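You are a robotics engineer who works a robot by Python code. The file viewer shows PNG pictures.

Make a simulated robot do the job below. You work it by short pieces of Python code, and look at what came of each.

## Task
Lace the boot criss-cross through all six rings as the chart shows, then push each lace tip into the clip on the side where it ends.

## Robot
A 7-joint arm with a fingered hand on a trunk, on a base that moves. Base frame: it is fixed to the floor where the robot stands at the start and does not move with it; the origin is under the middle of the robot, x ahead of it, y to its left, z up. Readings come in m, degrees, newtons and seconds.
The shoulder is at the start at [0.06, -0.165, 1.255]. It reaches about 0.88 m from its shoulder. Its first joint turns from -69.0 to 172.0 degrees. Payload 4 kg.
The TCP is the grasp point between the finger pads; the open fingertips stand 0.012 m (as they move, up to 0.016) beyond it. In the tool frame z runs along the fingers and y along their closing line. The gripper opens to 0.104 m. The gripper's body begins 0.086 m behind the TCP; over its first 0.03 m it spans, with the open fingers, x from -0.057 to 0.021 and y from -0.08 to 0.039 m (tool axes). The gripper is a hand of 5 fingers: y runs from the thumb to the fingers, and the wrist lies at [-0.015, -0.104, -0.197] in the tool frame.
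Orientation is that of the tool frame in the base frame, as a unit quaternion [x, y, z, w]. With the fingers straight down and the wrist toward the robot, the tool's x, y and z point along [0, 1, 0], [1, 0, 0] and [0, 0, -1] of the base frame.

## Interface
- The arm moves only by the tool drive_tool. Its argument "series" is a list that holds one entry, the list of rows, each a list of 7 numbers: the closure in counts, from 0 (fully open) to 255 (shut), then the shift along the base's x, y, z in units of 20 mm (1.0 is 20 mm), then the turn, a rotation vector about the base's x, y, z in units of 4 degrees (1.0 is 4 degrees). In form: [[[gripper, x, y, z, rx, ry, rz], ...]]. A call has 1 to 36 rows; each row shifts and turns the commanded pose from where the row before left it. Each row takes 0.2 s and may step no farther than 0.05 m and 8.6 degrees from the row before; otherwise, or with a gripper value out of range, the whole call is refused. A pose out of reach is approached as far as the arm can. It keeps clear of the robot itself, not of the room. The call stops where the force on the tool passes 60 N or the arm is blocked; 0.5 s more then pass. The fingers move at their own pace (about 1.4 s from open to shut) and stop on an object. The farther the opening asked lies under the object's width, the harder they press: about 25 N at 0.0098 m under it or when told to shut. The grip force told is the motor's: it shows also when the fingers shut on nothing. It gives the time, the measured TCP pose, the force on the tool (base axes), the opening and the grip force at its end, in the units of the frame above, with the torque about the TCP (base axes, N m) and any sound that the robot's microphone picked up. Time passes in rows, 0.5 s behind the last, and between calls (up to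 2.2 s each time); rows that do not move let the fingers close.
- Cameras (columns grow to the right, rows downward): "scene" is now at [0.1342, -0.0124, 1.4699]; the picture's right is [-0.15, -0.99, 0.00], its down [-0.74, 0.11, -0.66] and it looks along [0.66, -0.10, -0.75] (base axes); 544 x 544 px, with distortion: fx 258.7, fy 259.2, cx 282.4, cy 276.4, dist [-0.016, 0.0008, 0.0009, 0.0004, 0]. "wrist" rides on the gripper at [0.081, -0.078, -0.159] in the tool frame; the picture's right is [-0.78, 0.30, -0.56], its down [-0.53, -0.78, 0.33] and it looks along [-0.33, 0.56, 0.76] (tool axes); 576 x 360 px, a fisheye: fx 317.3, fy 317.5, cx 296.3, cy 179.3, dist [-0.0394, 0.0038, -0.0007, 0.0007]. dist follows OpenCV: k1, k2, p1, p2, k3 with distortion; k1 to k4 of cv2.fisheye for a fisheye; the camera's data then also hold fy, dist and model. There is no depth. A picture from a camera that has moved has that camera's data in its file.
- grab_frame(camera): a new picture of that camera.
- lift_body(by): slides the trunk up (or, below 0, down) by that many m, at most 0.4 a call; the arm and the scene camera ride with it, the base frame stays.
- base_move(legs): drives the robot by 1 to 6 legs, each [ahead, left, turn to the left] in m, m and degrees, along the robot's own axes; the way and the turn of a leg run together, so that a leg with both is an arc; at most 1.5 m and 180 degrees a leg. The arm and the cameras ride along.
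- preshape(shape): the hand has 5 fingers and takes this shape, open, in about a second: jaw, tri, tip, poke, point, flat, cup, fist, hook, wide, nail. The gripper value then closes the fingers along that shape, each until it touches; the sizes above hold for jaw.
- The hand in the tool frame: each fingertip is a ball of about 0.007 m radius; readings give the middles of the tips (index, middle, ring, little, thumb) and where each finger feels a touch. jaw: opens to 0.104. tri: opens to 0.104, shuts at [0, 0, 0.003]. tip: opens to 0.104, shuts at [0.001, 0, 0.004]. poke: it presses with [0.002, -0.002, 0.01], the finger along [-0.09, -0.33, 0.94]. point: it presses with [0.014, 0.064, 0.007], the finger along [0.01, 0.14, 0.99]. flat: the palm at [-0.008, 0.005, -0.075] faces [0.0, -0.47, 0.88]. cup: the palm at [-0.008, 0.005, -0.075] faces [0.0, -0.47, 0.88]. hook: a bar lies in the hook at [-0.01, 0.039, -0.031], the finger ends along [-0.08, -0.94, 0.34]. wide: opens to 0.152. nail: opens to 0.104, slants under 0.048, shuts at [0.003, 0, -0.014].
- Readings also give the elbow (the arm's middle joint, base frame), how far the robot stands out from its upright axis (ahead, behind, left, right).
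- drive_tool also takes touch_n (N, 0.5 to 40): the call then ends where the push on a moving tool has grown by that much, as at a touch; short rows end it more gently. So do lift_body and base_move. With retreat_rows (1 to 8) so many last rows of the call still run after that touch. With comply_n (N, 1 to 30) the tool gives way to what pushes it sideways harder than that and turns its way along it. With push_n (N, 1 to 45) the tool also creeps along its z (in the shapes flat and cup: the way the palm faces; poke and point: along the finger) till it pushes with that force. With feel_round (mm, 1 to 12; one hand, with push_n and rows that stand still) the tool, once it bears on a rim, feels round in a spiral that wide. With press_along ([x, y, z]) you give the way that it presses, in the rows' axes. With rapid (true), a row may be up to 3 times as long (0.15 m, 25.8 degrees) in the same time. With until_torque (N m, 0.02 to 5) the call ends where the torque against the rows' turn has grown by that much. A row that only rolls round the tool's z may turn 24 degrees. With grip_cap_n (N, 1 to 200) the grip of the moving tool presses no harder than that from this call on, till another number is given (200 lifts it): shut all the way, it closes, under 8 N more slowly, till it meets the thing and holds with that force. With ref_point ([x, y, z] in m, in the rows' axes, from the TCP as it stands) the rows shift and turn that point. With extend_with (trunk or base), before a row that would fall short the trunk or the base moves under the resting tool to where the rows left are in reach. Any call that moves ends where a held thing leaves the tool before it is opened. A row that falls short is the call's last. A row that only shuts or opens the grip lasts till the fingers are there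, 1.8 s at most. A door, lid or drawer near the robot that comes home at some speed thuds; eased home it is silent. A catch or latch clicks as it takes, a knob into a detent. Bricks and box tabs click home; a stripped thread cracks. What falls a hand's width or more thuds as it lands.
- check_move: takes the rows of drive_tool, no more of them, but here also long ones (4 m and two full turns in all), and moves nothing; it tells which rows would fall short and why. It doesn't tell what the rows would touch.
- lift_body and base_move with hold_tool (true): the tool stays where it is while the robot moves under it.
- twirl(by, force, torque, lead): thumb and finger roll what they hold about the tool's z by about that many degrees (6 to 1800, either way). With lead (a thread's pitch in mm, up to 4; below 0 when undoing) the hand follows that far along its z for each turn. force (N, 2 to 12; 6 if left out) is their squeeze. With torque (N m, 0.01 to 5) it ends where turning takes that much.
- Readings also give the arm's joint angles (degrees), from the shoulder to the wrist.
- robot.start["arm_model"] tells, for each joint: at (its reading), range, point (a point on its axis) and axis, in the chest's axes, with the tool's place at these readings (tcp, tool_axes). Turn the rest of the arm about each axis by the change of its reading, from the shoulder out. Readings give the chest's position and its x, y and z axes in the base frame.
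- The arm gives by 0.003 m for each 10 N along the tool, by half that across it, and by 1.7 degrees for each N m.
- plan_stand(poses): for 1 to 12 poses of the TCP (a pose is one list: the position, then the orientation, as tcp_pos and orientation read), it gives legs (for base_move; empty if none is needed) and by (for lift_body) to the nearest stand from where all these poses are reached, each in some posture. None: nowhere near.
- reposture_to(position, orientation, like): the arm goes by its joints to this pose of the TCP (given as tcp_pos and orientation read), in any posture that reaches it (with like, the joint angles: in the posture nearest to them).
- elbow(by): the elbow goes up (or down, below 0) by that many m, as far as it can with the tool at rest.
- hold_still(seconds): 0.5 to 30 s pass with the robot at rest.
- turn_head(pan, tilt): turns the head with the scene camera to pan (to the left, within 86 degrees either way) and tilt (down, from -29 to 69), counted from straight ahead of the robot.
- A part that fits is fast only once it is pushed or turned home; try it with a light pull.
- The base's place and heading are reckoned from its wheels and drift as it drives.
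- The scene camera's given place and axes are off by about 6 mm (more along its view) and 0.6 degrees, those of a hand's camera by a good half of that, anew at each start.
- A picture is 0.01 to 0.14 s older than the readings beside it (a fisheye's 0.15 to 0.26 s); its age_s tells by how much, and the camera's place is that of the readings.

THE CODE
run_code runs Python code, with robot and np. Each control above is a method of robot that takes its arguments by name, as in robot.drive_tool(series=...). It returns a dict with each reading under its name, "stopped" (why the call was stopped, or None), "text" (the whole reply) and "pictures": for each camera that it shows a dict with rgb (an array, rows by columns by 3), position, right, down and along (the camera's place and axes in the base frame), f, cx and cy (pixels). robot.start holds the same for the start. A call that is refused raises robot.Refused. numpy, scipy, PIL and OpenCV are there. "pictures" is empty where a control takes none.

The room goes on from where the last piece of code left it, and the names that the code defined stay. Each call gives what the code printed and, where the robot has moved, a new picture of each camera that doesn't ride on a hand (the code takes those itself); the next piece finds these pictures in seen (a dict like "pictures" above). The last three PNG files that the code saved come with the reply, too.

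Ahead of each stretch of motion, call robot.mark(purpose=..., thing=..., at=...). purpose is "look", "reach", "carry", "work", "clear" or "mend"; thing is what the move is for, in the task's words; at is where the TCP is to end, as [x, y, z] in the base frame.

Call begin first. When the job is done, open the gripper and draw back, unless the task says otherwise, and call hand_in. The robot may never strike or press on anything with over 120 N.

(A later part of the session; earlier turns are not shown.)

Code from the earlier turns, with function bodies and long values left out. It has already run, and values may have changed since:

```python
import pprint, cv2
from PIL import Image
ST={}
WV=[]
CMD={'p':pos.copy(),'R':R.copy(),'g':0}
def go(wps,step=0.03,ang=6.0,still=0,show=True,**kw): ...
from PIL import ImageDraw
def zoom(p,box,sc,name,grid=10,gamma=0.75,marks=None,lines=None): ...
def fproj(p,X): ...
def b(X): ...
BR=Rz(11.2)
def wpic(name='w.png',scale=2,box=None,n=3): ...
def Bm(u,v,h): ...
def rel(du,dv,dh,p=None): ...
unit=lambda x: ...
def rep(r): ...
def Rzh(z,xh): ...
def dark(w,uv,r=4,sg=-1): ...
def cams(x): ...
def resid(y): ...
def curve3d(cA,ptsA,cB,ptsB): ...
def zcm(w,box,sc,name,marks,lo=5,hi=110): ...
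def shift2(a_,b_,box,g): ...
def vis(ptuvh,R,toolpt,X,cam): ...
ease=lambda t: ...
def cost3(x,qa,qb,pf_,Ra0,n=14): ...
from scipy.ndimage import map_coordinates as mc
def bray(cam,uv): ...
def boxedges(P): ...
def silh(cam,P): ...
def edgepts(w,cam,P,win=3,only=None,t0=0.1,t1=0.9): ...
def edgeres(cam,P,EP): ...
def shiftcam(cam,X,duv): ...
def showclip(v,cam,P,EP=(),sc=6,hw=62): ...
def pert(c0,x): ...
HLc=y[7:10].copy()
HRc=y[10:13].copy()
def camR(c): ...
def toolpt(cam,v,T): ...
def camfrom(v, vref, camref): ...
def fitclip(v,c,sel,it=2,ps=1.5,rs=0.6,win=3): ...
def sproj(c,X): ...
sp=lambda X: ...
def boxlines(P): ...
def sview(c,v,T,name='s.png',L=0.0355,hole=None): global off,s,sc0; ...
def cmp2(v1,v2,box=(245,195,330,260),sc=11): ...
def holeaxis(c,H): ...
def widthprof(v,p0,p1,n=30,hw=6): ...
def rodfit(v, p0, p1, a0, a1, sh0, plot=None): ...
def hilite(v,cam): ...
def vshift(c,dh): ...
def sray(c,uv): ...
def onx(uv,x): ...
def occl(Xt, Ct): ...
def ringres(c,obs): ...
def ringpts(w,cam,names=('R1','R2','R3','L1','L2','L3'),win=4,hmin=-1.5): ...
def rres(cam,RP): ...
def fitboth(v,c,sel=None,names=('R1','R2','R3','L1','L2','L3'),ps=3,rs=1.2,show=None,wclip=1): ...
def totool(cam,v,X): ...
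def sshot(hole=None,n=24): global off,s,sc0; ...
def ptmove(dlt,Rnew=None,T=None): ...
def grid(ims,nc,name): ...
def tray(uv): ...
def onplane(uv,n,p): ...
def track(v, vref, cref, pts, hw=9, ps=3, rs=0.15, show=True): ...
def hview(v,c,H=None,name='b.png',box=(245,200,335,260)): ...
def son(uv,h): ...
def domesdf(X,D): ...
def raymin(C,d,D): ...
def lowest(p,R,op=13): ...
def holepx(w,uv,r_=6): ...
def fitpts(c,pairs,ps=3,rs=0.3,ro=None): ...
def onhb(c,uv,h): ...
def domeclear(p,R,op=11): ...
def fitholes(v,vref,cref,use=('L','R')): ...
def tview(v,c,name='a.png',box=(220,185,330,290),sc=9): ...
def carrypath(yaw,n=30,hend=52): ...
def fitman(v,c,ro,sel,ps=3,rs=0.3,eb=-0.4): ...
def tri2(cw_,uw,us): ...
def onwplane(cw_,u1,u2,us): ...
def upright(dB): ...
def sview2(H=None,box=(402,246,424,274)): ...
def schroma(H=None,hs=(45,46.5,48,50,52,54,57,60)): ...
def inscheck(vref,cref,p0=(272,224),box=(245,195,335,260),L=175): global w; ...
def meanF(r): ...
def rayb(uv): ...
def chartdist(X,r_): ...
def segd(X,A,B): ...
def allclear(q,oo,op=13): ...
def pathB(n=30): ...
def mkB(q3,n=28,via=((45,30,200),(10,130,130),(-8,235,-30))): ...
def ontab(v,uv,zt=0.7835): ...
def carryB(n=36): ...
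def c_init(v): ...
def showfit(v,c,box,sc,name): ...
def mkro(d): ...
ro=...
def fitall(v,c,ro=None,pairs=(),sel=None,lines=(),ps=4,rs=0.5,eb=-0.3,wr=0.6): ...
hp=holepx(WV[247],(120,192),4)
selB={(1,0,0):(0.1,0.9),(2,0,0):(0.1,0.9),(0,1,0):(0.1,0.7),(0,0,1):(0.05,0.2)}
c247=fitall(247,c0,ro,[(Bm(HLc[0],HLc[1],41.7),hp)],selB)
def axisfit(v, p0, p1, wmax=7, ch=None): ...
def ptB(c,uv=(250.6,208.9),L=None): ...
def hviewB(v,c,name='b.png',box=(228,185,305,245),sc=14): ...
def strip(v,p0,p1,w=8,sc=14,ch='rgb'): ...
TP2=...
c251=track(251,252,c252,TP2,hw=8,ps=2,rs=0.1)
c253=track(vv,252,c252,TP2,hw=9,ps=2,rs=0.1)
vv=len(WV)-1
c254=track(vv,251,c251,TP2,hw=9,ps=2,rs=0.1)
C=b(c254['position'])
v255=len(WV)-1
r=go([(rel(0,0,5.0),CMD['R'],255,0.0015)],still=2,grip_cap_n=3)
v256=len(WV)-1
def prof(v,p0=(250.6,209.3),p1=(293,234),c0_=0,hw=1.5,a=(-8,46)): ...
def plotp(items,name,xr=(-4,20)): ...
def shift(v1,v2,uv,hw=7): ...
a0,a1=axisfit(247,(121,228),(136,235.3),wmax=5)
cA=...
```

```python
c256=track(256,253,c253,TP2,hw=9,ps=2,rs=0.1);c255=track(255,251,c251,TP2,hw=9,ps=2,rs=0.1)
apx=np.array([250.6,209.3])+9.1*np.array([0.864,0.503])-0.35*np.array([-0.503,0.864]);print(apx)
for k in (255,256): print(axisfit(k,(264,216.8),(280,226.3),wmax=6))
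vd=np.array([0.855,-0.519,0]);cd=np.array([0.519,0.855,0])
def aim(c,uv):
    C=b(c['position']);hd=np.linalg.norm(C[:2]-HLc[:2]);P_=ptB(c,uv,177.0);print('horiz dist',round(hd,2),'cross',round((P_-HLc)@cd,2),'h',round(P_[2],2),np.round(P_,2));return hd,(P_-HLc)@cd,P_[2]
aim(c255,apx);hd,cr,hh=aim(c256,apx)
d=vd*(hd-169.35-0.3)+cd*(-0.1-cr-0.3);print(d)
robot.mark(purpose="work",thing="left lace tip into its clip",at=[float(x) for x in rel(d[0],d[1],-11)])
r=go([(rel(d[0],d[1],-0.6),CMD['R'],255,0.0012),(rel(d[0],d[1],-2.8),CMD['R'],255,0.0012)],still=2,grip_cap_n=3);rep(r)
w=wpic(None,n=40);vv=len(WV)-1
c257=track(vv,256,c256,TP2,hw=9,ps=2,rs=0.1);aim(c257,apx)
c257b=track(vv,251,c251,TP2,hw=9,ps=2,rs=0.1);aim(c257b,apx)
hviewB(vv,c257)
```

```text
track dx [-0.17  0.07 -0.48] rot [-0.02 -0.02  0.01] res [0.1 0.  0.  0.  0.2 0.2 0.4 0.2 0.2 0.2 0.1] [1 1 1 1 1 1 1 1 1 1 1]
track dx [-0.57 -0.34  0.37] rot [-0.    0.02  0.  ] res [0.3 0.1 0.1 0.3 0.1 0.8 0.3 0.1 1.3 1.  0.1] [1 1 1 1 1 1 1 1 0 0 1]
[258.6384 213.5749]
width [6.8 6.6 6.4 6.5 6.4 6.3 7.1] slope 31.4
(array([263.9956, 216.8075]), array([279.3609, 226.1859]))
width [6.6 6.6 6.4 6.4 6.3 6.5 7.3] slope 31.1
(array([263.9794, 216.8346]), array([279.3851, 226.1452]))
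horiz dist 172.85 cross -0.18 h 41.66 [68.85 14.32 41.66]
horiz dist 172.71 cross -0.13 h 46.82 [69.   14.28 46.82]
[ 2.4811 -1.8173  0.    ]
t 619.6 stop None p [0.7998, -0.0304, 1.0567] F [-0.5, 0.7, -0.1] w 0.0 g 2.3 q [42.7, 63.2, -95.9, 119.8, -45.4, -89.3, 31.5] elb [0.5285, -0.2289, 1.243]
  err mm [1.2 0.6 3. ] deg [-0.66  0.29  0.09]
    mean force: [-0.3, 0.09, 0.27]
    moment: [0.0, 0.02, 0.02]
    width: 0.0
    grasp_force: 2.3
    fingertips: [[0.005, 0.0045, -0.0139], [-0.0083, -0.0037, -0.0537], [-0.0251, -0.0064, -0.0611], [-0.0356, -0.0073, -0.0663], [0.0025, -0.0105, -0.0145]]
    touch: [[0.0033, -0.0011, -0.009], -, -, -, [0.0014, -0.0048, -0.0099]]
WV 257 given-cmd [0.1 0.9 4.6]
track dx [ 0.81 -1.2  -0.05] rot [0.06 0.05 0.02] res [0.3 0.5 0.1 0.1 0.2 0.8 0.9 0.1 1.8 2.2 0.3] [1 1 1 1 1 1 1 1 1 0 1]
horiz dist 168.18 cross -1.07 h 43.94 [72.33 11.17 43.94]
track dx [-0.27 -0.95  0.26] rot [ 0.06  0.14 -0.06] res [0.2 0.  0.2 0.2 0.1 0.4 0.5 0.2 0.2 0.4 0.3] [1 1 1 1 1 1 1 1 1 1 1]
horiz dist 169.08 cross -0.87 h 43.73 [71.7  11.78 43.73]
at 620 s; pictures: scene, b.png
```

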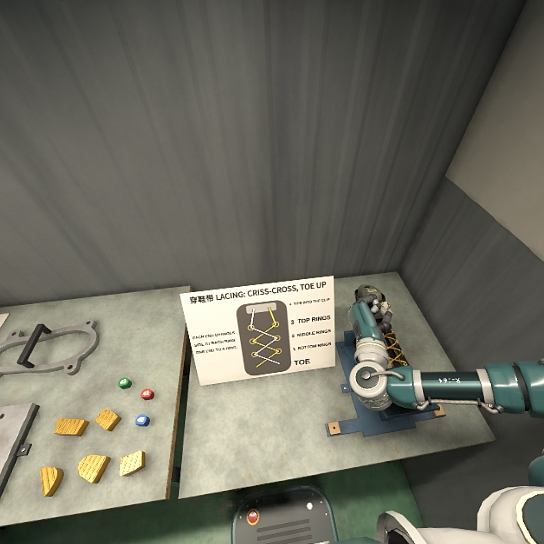

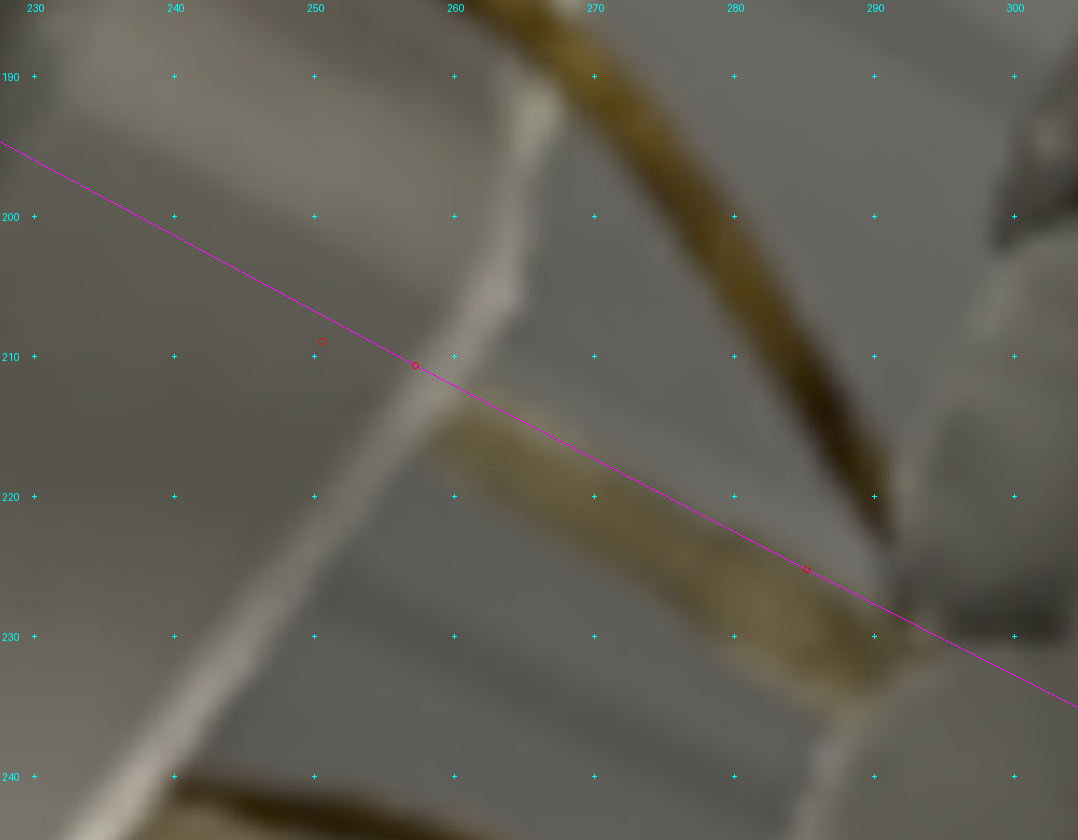

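```python
d=cd*0.85-vd*0.25
r=go([(rel(d[0],d[1],-0.7),CMD['R'],255,0.0006)],still=2,grip_cap_n=3);rep(r)
w=wpic(None,n=40);vv=len(WV)-1
c258=track(vv,251,c251,TP2,hw=9,ps=2,rs=0.1);aim(c258,apx)
c258b=track(vv,257,c257b,TP2,hw=9,ps=2,rs=0.1);aim(c258b,apx)
c258c=track(vv,255,c255,TP2,hw=9,ps=2,rs=0.1);aim(c258c,apx)
hviewB(vv,c258)
```

```text
t 620.5 stop None p [0.7968, -0.0289, 1.057] F [0.5, 0.0, 0.1] w 0.0 g 3.1 q [42.6, 63.0, -95.9, 119.8, -45.5, -89.5, 31.4] elb [0.5294, -0.2304, 1.2448]
  err mm [-1.8  1.2  4. ] deg [-0.52  0.41  0.02]
    mean force: [-0.03, 0.09, 0.0]
    moment: [0.02, 0.02, -0.03]
    width: 0.0
    grasp_force: 3.1
    fingertips: [[0.005, 0.0045, -0.0139], [-0.0083, -0.0037, -0.0537], [-0.0251, -0.0064, -0.0611], [-0.0356, -0.0073, -0.0663], [0.0025, -0.0105, -0.0145]]
    touch: [[0.0027, -0.0009, -0.0084], -, -, -, [0.0025, -0.0055, -0.0088]]
WV 258 given-cmd [-0.3  1.8  4.6]
track dx [-0.38 -0.68  0.25] rot [-0.03  0.02  0.01] res [0.6 0.1 0.3 0.  0.1 0.6 0.4 0.3 0.5 0.4 0.2] [1 1 1 1 1 1 1 1 1 0 1]
horiz dist 169.7 cross 0.21 h 43.03 [71.74 13.02 43.03]
track dx [-0.05  0.21 -0.01] rot [-0.07 -0.12  0.06] res [0.7 0.1 0.1 0.2 0.1 0.3 0.2 0.3 0.6 0.3 0.1] [1 1 1 1 1 1 1 1 1 1 1]
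horiz dist 169.61 cross 0.19 h 43.04 [71.81 12.95 43.04]
track dx [ 0.25 -0.41 -0.13] rot [-0.06 -0.04  0.03] res [0.8 0.3 0.3 0.3 0.1 0.2 0.3 0.2 0.8 0.4 0.3] [1 1 1 1 1 1 1 1 1 1 1]
horiz dist 169.57 cross 0.18 h 43.02 [71.8  12.95 43.02]
at 621 s; pictures: scene, b.png
```

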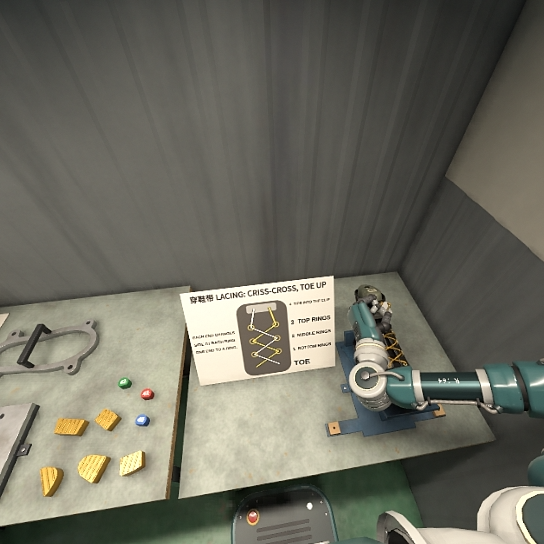

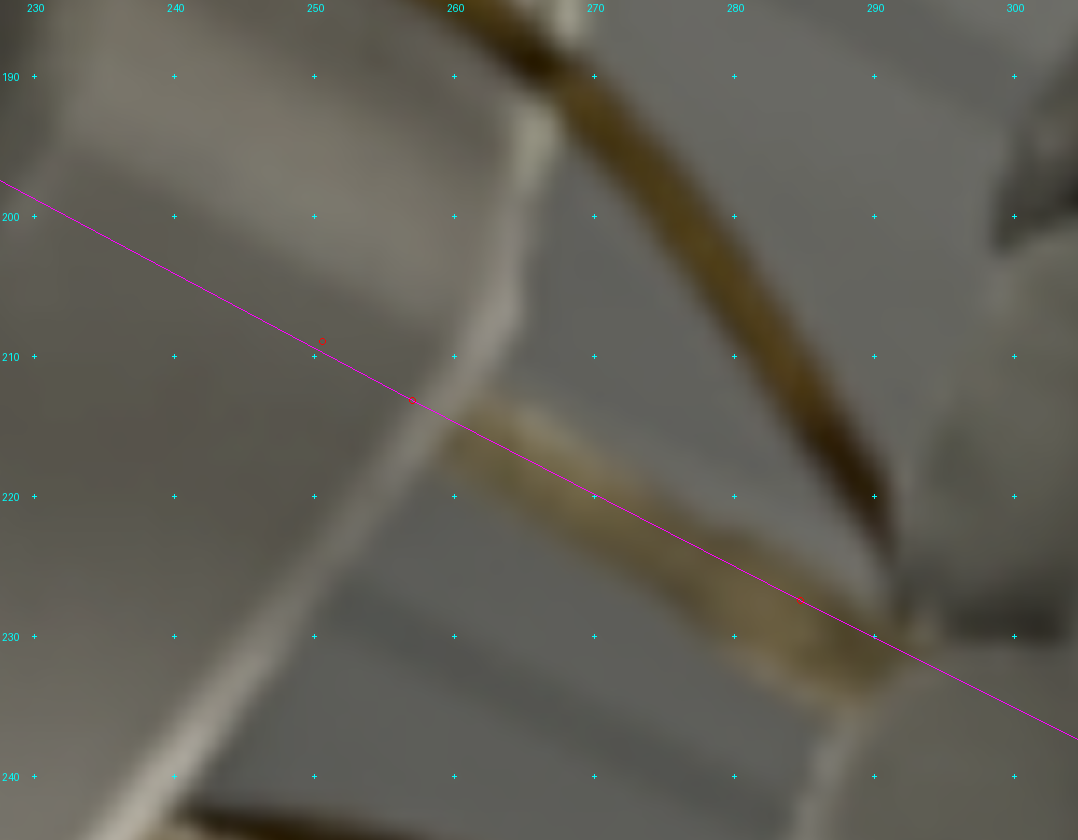

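```python
d=vd*0.25-cd*0.25
r=go([(rel(d[0],d[1],-0.6),CMD['R'],255,0.0008),(rel(d[0],d[1],-3.6),CMD['R'],255,0.0008)],still=3,grip_cap_n=3);rep(r)
w=wpic(None,n=40);vv=len(WV)-1
c259=track(vv,255,c255,TP2,hw=9,ps=2,rs=0.1);aim(c259,apx)
grid([strip(k,(250.6,209.3),(293,234),ch=c_) for k in (255,258,vv) for c_ in ('b','y')],2,'a.png')
hviewB(vv,c259)
```

```text
t 622.2 stop None p [0.7982, -0.0275, 1.0513] F [-1.1, 0.6, 1.1] w 0.0 g 2.6 q [42.2, 62.6, -95.9, 119.1, -45.7, -89.4, 31.7] elb [0.53, -0.2287, 1.239]
  err mm [-0.6  2.9  1.9] deg [-0.52  0.41  0.02]
    mean force: [-0.27, 0.11, 0.49]
    moment: [-0.02, 0.01, -0.03]
    width: 0.0
    grasp_force: 2.6
    fingertips: [[0.0037, 0.0044, -0.0138], [-0.0083, -0.0037, -0.0537], [-0.0251, -0.0064, -0.0611], [-0.0356, -0.0073, -0.0663], [0.0025, -0.0105, -0.0145]]
    touch: [[0.0001, -0.0014, -0.0092], -, -, -, [0.0013, -0.0053, -0.0079]]
WV 259 given-cmd [-1.   2.2  3.3]
track dx [-0.3   0.14 -0.22] rot [-0.   -0.08 -0.04] res [0.3 0.1 0.2 0.2 0.4 0.6 0.8 0.2 2.5 0.6 0.6] [1 1 1 1 1 1 1 1 0 1 1]
horiz dist 170.07 cross 0.12 h 39.34 [71.34 13.16 39.34]
at 622 s; pictures: scene, a.png, b.png
```

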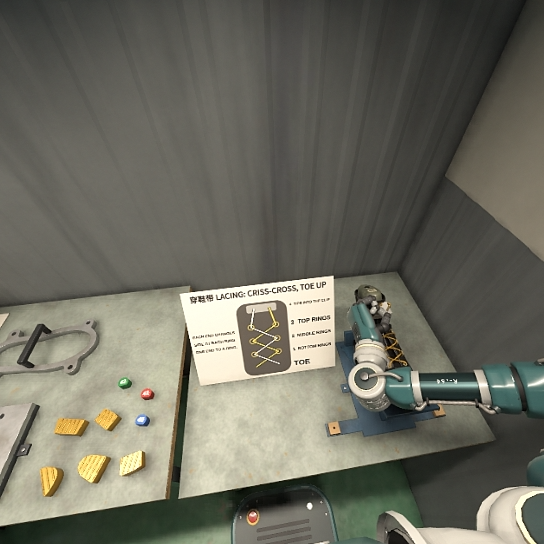

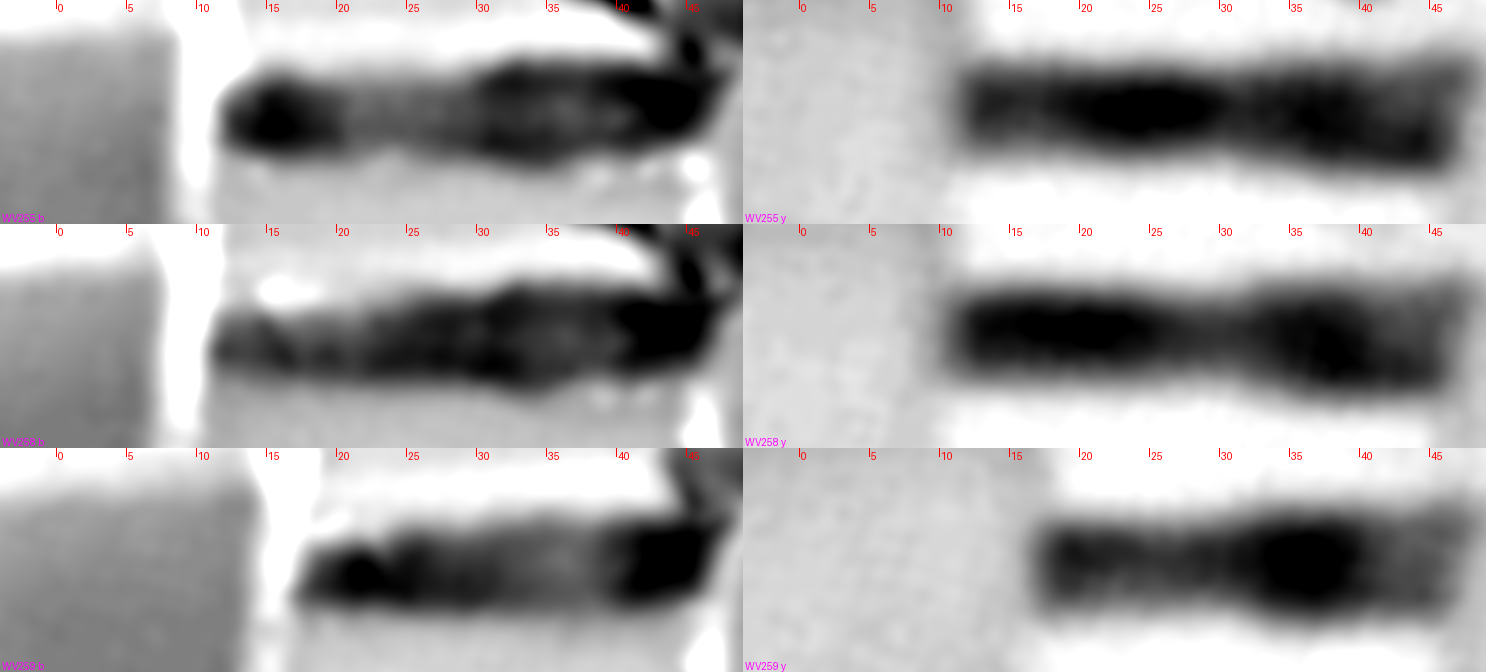

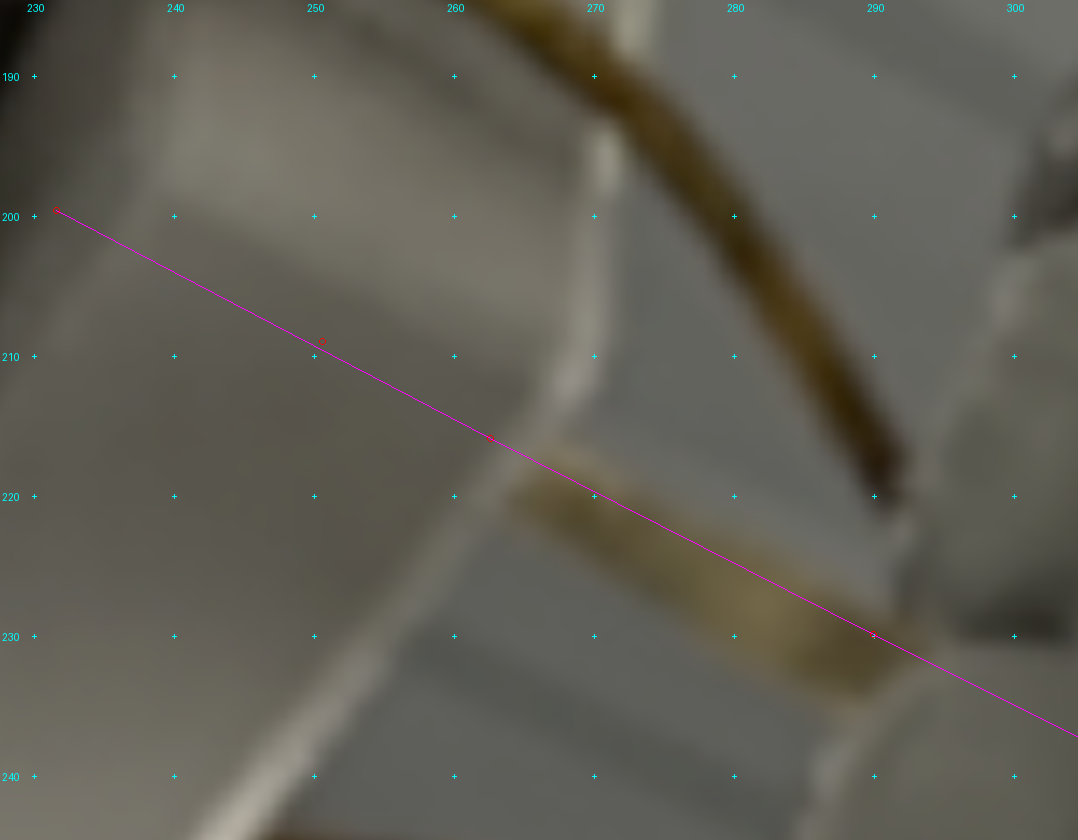

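```python
d=vd*0.6-cd*0.2
r=go([(rel(d[0],d[1],-1.5),CMD['R'],255,0.0008),(rel(d[0],d[1],-6.2),CMD['R'],255,0.0009)],still=3,grip_cap_n=5);rep(r)
w=wpic(None,n=40);vv=len(WV)-1
c260=track(vv,259,c259,TP2,hw=9,ps=2,rs=0.1);aim(c260,apx)
grid([strip(k,(250.6,209.3),(293,234),ch=c_) for k in (259,vv) for c_ in ('b','y')],2,'a.png')
hviewB(vv,c260,box=(245,190,335,260),sc=12)
```

```text
t 624.7 stop None p [0.7979, -0.029, 1.0466] F [2.3, 2.2, 4.4] w 0.0 g 4.7 q [41.8, 62.2, -96.0, 118.1, -46.3, -89.4, 32.3] elb [0.5285, -0.2298, 1.2363]
  err mm [-1.4  1.8  3.4] deg [-0.77  0.24  0.2 ]
    mean force: [1.13, 1.73, 3.39]
    moment: [0.03, 0.01, -0.03]
    width: 0.0
    grasp_force: 4.7
    fingertips: [[0.0046, 0.0044, -0.0139], [-0.0086, -0.002, -0.0564], [-0.0246, -0.0053, -0.0634], [-0.037, -0.0057, -0.0694], [0.0017, -0.0098, -0.0155]]
    touch: [[0.0063, -0.0002, -0.0075], -, -, -, [0.0003, -0.0038, -0.0081]]
WV 260 given-cmd [0.2 2.5 4.6]
track dx [-0.01  0.03  1.49] rot [ 0.04 -0.06  0.02] res [ 0.5  1.   0.8  0.2  0.7  0.8  0.8  0.1 10.3  6.5  0.3] [1 1 1 1 1 1 1 1 0 0 1]
horiz dist 169.16 cross -0.18 h 34.59 [71.78 12.55 34.59]
at 625 s; pictures: scene, a.png, b.png
```

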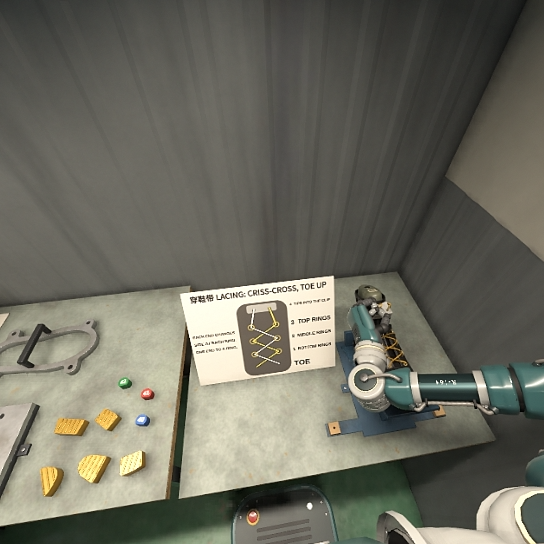

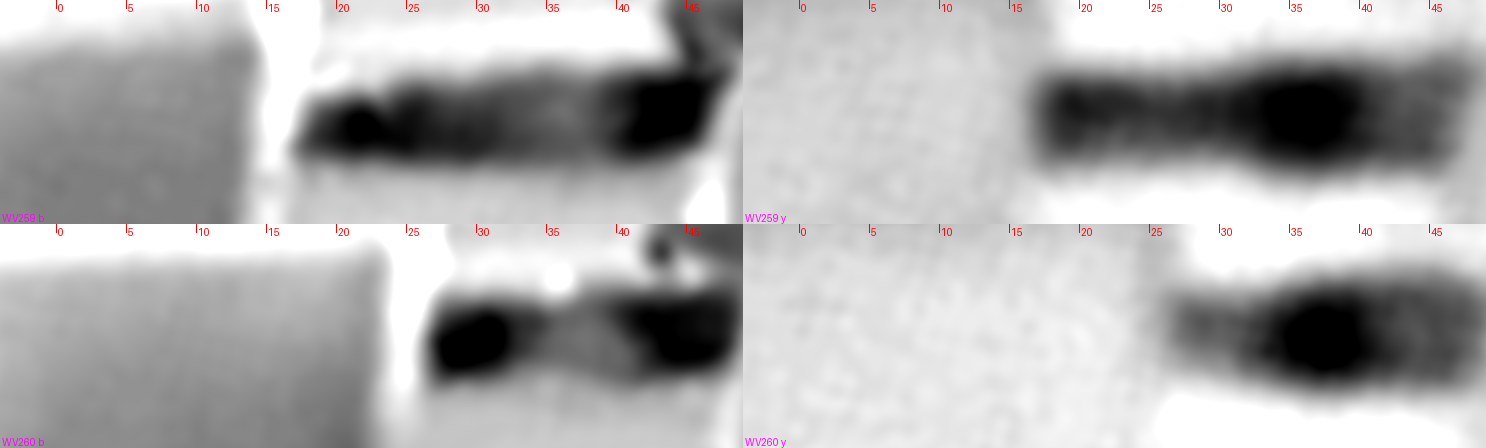

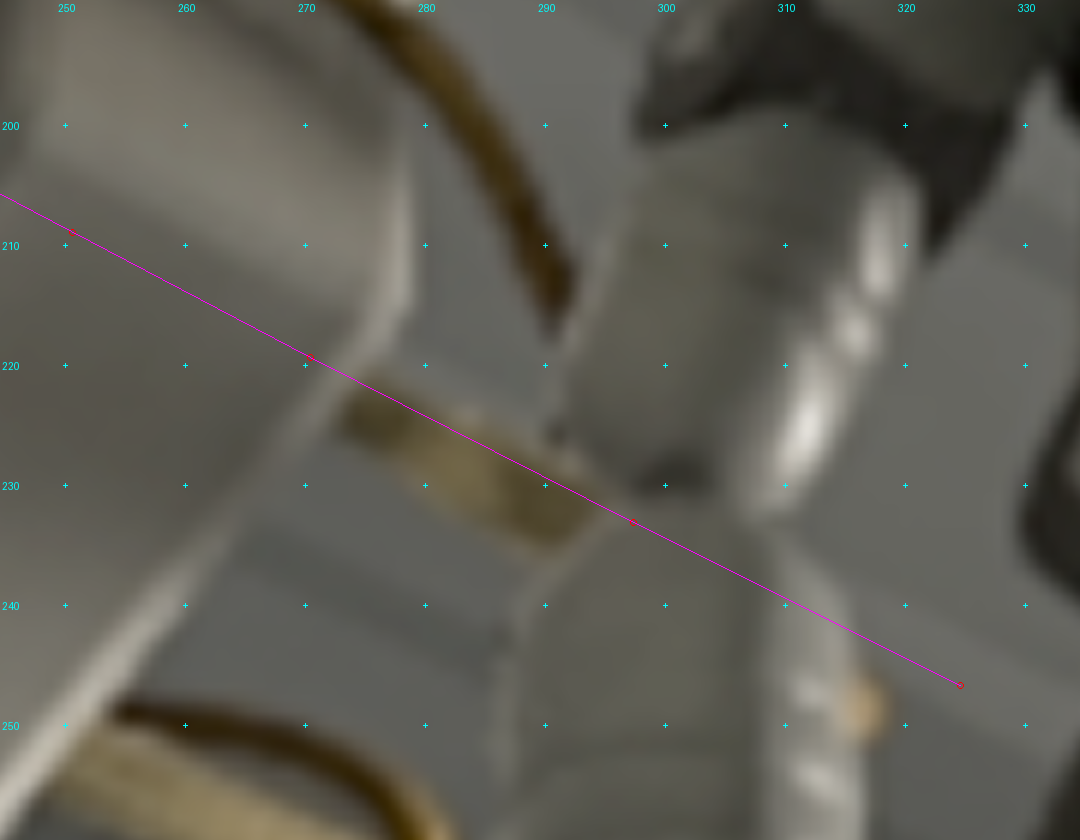

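```python
zB=BR.T@ST['R'][:,2];zB[2]=0;zB=unit(zB);yB=np.array([-zB[1],zB[0],0]);print(zB,yB)
p1=rel(*(yB*0.7+np.array([0,0,1.2])));p2=rel(*(yB*0.7+zB*3.8+np.array([0,0,3.2])))
robot.mark(purpose="work",thing="left lace tip: firm hold for pressing it home",at=[float(x) for x in p2])
r=go([(p1,CMD['R'],255,0.001),(p1,CMD['R'],230)],still=1,grip_cap_n=5);rep(r)
r=go([(p2,CMD['R'],230,0.0015)],still=2);rep(r)
w=wpic('w.png',n=30);vv=len(WV)-1
c261=track(vv,260,c260,TP2,hw=9,ps=2,rs=0.1);aim(c261,apx)
for h_ in (58,64,70): print(np.round(totool(c261,vv,Bm(*(np.array([HLc[0],HLc[1],h_])-cd*0.6+vd*1.3)))*1000,1))
hviewB(vv,c261,box=(245,190,335,260),sc=12)
```

```text
[ 0.5483 -0.8363  0.    ] [0.8363 0.5483 0.    ]
t 626.3 stop None p [0.7983, -0.0287, 1.0469] F [-0.5, 0.6, 0.5] w 0.0102 g 0.0 q [41.9, 62.1, -96.0, 118.2, -46.1, -89.4, 31.9] elb [0.5329, -0.2287, 1.2373]
  err mm [-1.5  1.6  2.5] deg [-0.92  0.3   0.2 ]
    mean force: [0.06, 0.36, -0.08]
    moment: [0.02, 0.02, 0.01]
    width: 0.0102
    grasp_force: 0.0
    fingertips: [[0.0033, 0.0132, -0.013], [-0.0091, -0.0038, -0.0475], [-0.0244, -0.0067, -0.0566], [-0.0365, -0.008, -0.0618], [0.0027, -0.013, -0.0151]]
t 627.4 stop None p [0.8002, -0.0328, 1.0493] F [0.4, 0.1, -0.4] w 0.0102 g 0.1 q [42.0, 62.8, -95.7, 118.2, -45.9, -88.7, 32.1] elb [0.5301, -0.2286, 1.2424]
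  err mm [-2.2  0.2  2.9] deg [-0.88  0.38  0.02]
    mean force: [-0.29, 0.49, 0.21]
    moment: [0.02, 0.03, -0.01]
    width: 0.0102
    grasp_force: 0.1
    fingertips: [[0.0033, 0.0132, -0.013], [-0.0091, -0.0038, -0.0475], [-0.0244, -0.0067, -0.0566], [-0.0365, -0.008, -0.0618], [0.0027, -0.013, -0.0151]]
WV 261 given-cmd [-0.8  1.7  4.6]
track dx [-1.12 -1.1  -1.11] rot [ 0.02 -0.05  0.04] res [0.4 0.3 0.8 0.4 0.2 0.9 0.6 0.7 2.2 1.7 0.6] [1 1 1 1 1 1 1 1 1 0 0]
horiz dist 165.93 cross -2.76 h 36.69 [73.26  8.63 36.69]
[  8.5  -0.8 -13.5]
[  2.5  -0.6 -13.9]
[ -3.5  -0.4 -14.3]
at 627 s; pictures: scene, w.png, b.png
```

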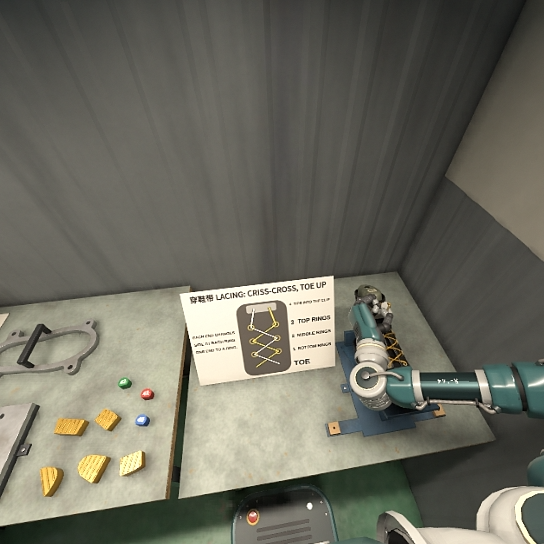

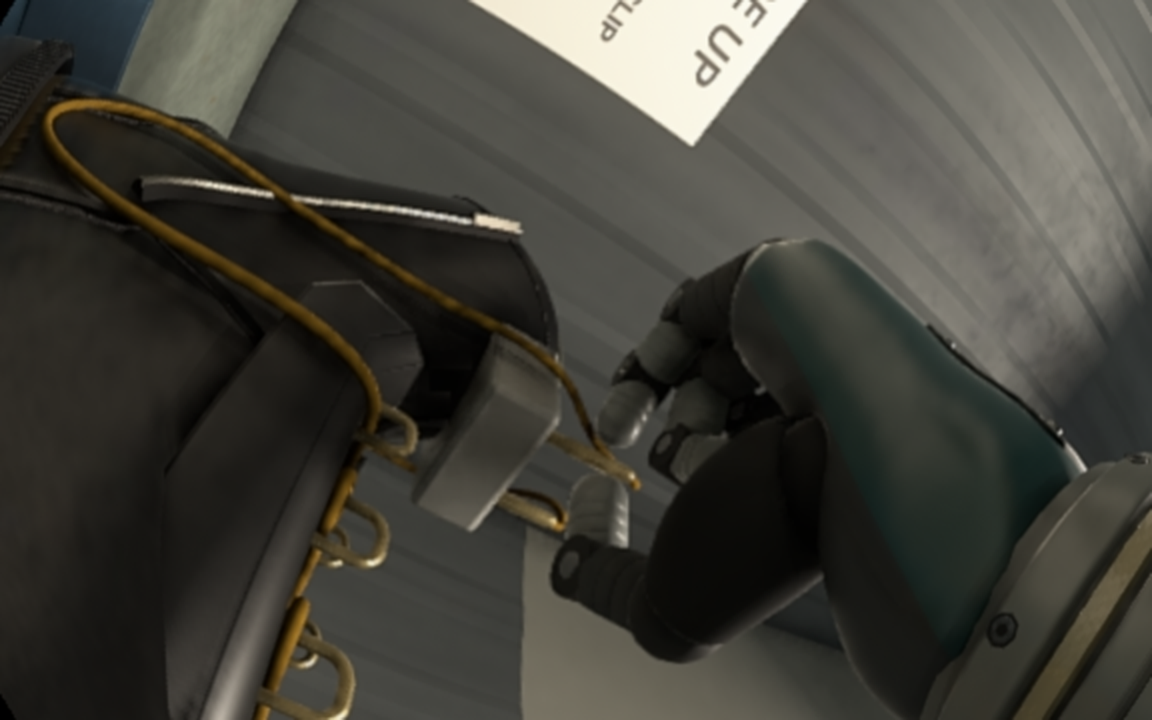

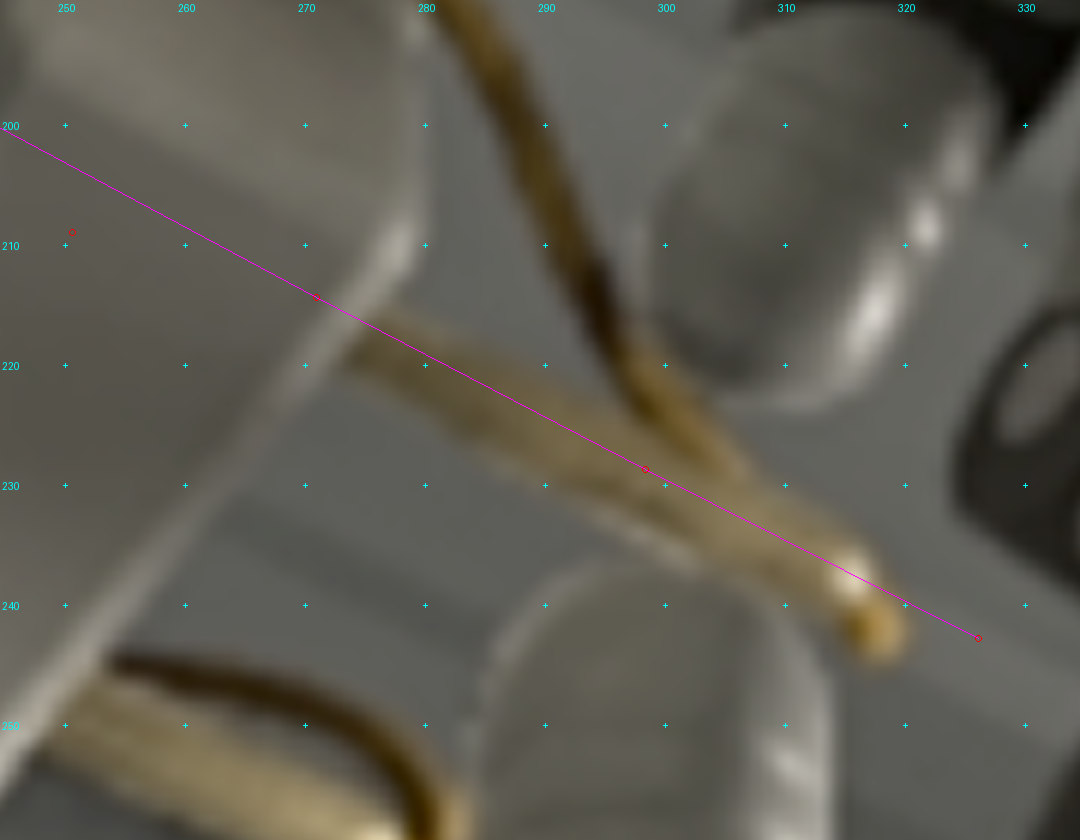

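```python
p1=rel(*(-zB*0.8+yB*0.3))
robot.mark(purpose="work",thing="left lace tip into its clip",at=[float(x) for x in rel(0,0,-9)])
r=go([(p1,CMD['R'],230,0.002),(p1,CMD['R'],255)],still=4,grip_cap_n=14);rep(r)
w=wpic(None,n=12);v1=len(WV)-1
fm=meanF(r)
if np.linalg.norm(fm[:2])<3:
    pl=CMD['p']+np.array([fm[0]*0.0006,fm[1]*0.0006,-0.0008])
    r=go([(pl,CMD['R'],255,0.001),(pl+np.array([0,0,-0.0048]),CMD['R'],255,0.001)],still=3,grip_cap_n=14);rep(r)
w=wpic(None,n=12)
cmp2(v1,len(WV)-1,(255,195,335,265))
```

```text
t 629.6 stop None p [0.8012, -0.031, 1.0497] F [-0.9, 1.7, 0.5] w 0.0 g 14.1 q [42.0, 62.6, -95.7, 118.3, -45.9, -88.9, 32.0] elb [0.5301, -0.2283, 1.2366]
  err mm [-0.9  1.2  3.3] deg [-0.88  0.38  0.02]
    mean force: [0.6, 0.83, 0.3]
    moment: [0.01, 0.03, -0.05]
    width: 0.0
    grasp_force: 14.1
    fingertips: [[0.0046, 0.0046, -0.013], [-0.0085, -0.0024, -0.0571], [-0.0251, -0.0047, -0.0638], [-0.0372, -0.0063, -0.0702], [0.0027, -0.0086, -0.0145]]
    touch: [[0.0033, 0.0004, -0.0075], -, -, -, [-0.0003, -0.0042, -0.0082]]
WV 262 given-cmd [-1.7  2.4  3.6]
t 631.7 stop None p [0.8024, -0.0292, 1.0465] F [-0.5, 0.0, 5.2] w 0.0 g 14.0 q [41.6, 61.9, -95.6, 117.1, -46.2, -88.8, 32.4] elb [0.5304, -0.2281, 1.2349]
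  err mm [-0.1  2.5  5.7] deg [-0.91  0.12  0.12]
    mean force: [-0.01, 0.31, 5.41]
    moment: [0.03, 0.03, 0.01]
    width: 0.0
    grasp_force: 14.0
    fingertips: [[0.0046, 0.0046, -0.013], [-0.0074, -0.0014, -0.059], [-0.0262, -0.0042, -0.0646], [-0.0372, -0.005, -0.0709], [0.0006, -0.0088, -0.0151]]
    touch: [[0.0017, 0.0001, -0.0084], -, -, -, [-0.0002, -0.0038, -0.0086]]
WV 263 given-cmd [-0.6  2.1  4.6]
at 632 s; pictures: scene, b.png
```

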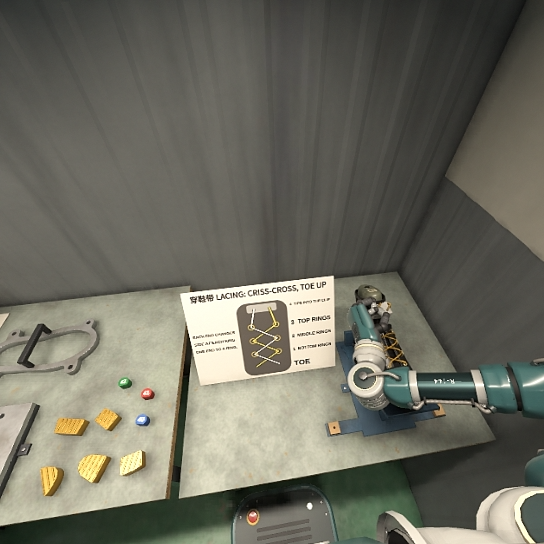

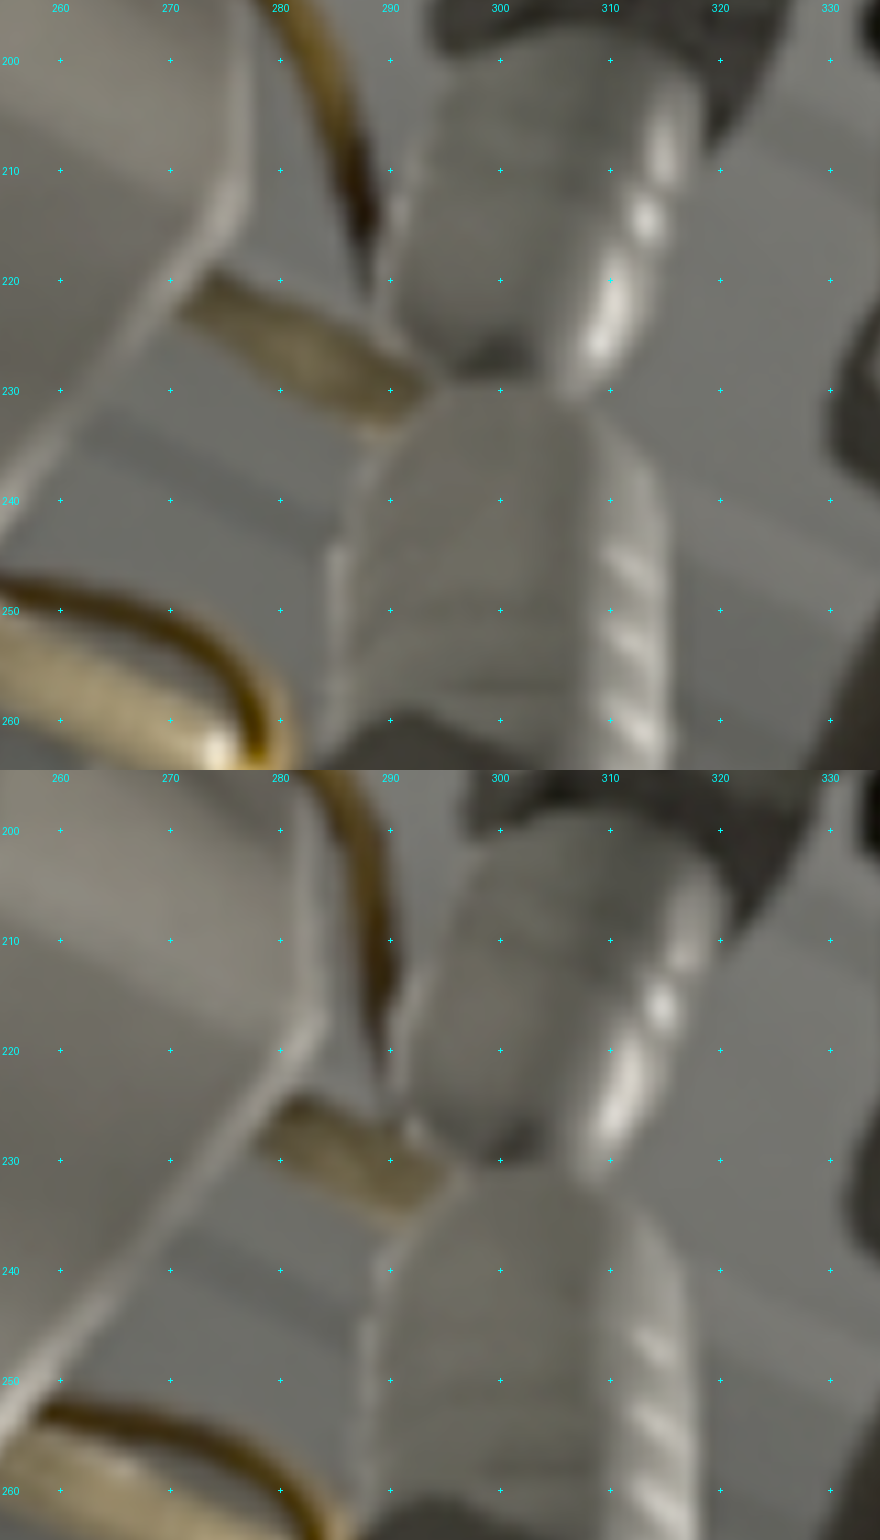

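```python
p1=rel(*(-zB*1.5+yB*0.2+np.array([0,0,-0.6])))
r=go([(p1,CMD['R'],255,0.0008),(p1+np.array([0,0,-0.0032]),CMD['R'],255,0.0008)],still=3,grip_cap_n=14);rep(r)
w=wpic(None,n=12)
cmp2(263,len(WV)-1,(255,195,335,265))
```

```text
t 633.8 stop None p [0.8013, -0.0288, 1.0414] F [0.8, -0.5, 4.4] w 0.0 g 13.6 q [41.3, 61.6, -95.7, 116.7, -46.5, -88.9, 32.7] elb [0.5312, -0.2268, 1.2362]
  err mm [-0.3  1.7  4.4] deg [-0.91  0.12  0.12]
    mean force: [0.69, 0.28, 4.27]
    moment: [0.03, 0.0, 0.01]
    width: 0.0
    grasp_force: 13.6
    fingertips: [[0.0046, 0.0046, -0.013], [-0.0074, -0.0014, -0.059], [-0.0262, -0.0042, -0.0646], [-0.0372, -0.005, -0.0709], [0.0006, -0.0088, -0.0151]]
    touch: [[0.0028, -0.0001, -0.0082], -, -, -, [-0.0003, -0.0038, -0.0079]]
    heard: snap
WV 264 given-cmd [-0.7  0.9  6.7]
at 634 s; pictures: scene, b.png
```

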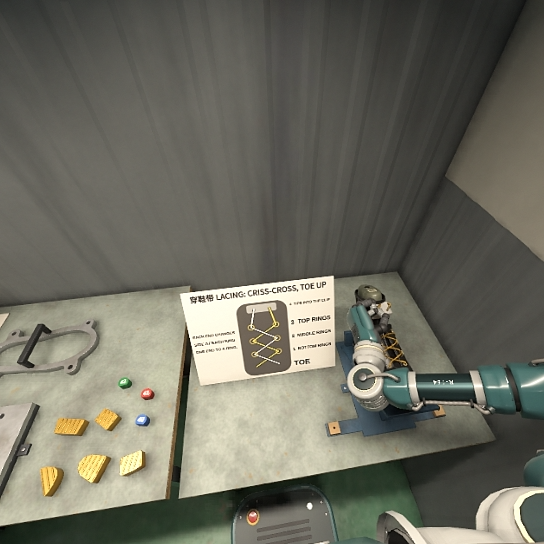

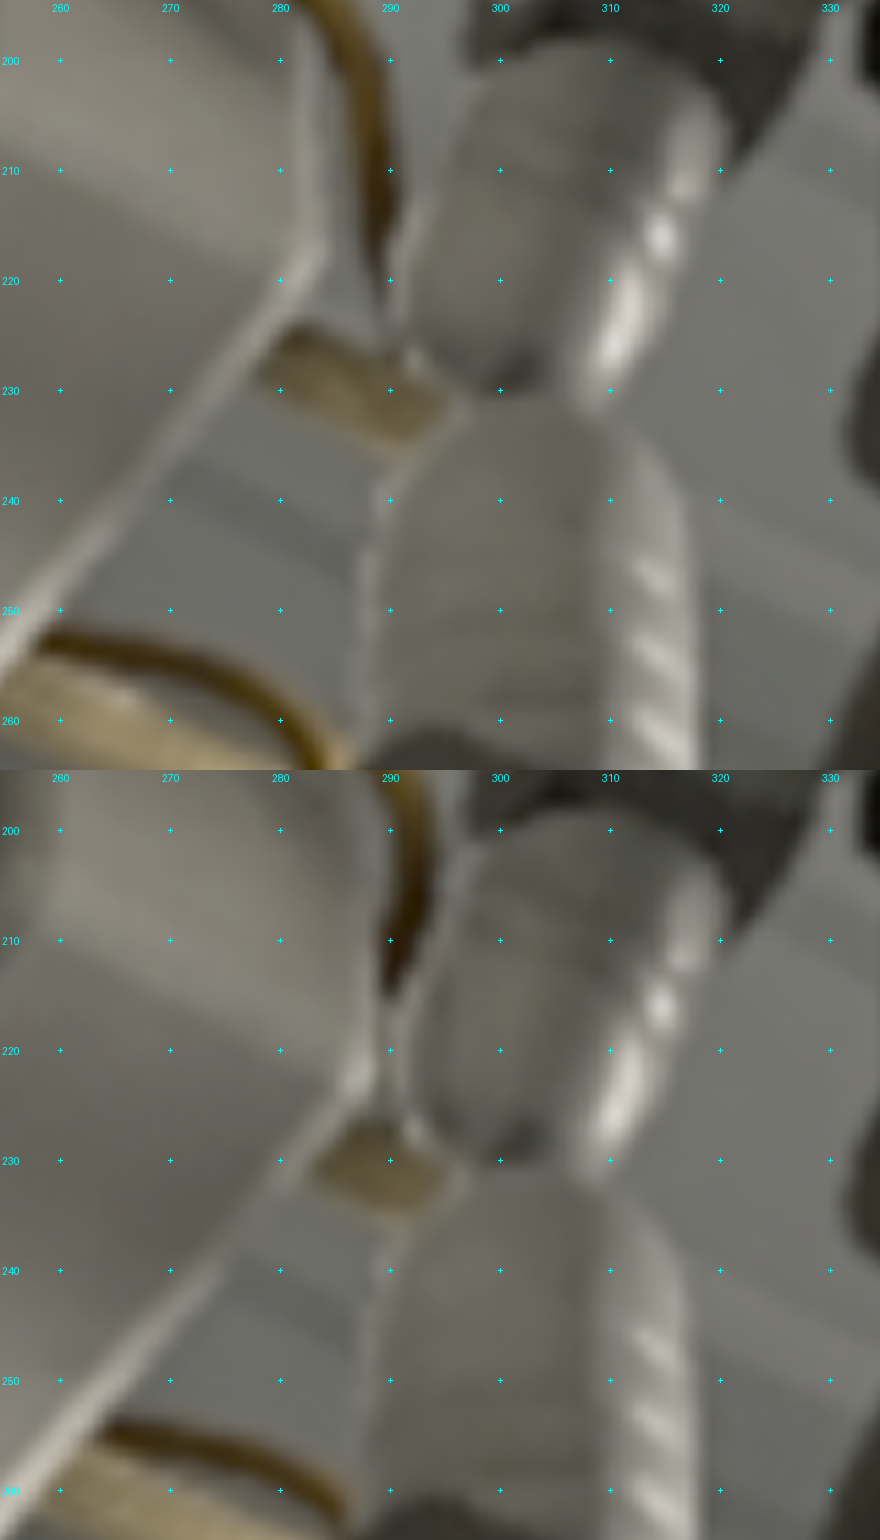

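```python
p1=CMD['p']+np.array([0.0003,0.0001,-0.0042])
r=go([(p1,CMD['R'],255,0.0008)],still=3,grip_cap_n=14);rep(r)
w=wpic(None,n=12)
cmp2(264,len(WV)-1,(255,195,335,265))
```

```text
t 635.7 stop None p [0.8014, -0.0283, 1.0382] F [0.3, 0.3, 7.7] w 0.0 g 14.3 q [41.0, 61.3, -95.7, 116.1, -46.8, -88.9, 33.1] elb [0.5294, -0.2252, 1.2334]
  err mm [-0.5  2.1  5.4] deg [-0.79 -0.01  0.08]
    mean force: [0.04, 0.01, 7.67]
    moment: [0.07, 0.01, 0.0]
    width: 0.0
    grasp_force: 14.3
    fingertips: [[0.0046, 0.0046, -0.013], [-0.0074, -0.0014, -0.059], [-0.0262, -0.0042, -0.0646], [-0.0372, -0.005, -0.0709], [0.0006, -0.0088, -0.0151]]
    touch: [[0.0016, 0.0, -0.0083], -, -, -, [-0.0008, -0.0049, -0.0079]]
WV 265 given-cmd [-0.6  2.4  7.4]
at 636 s; pictures: scene, b.png
```

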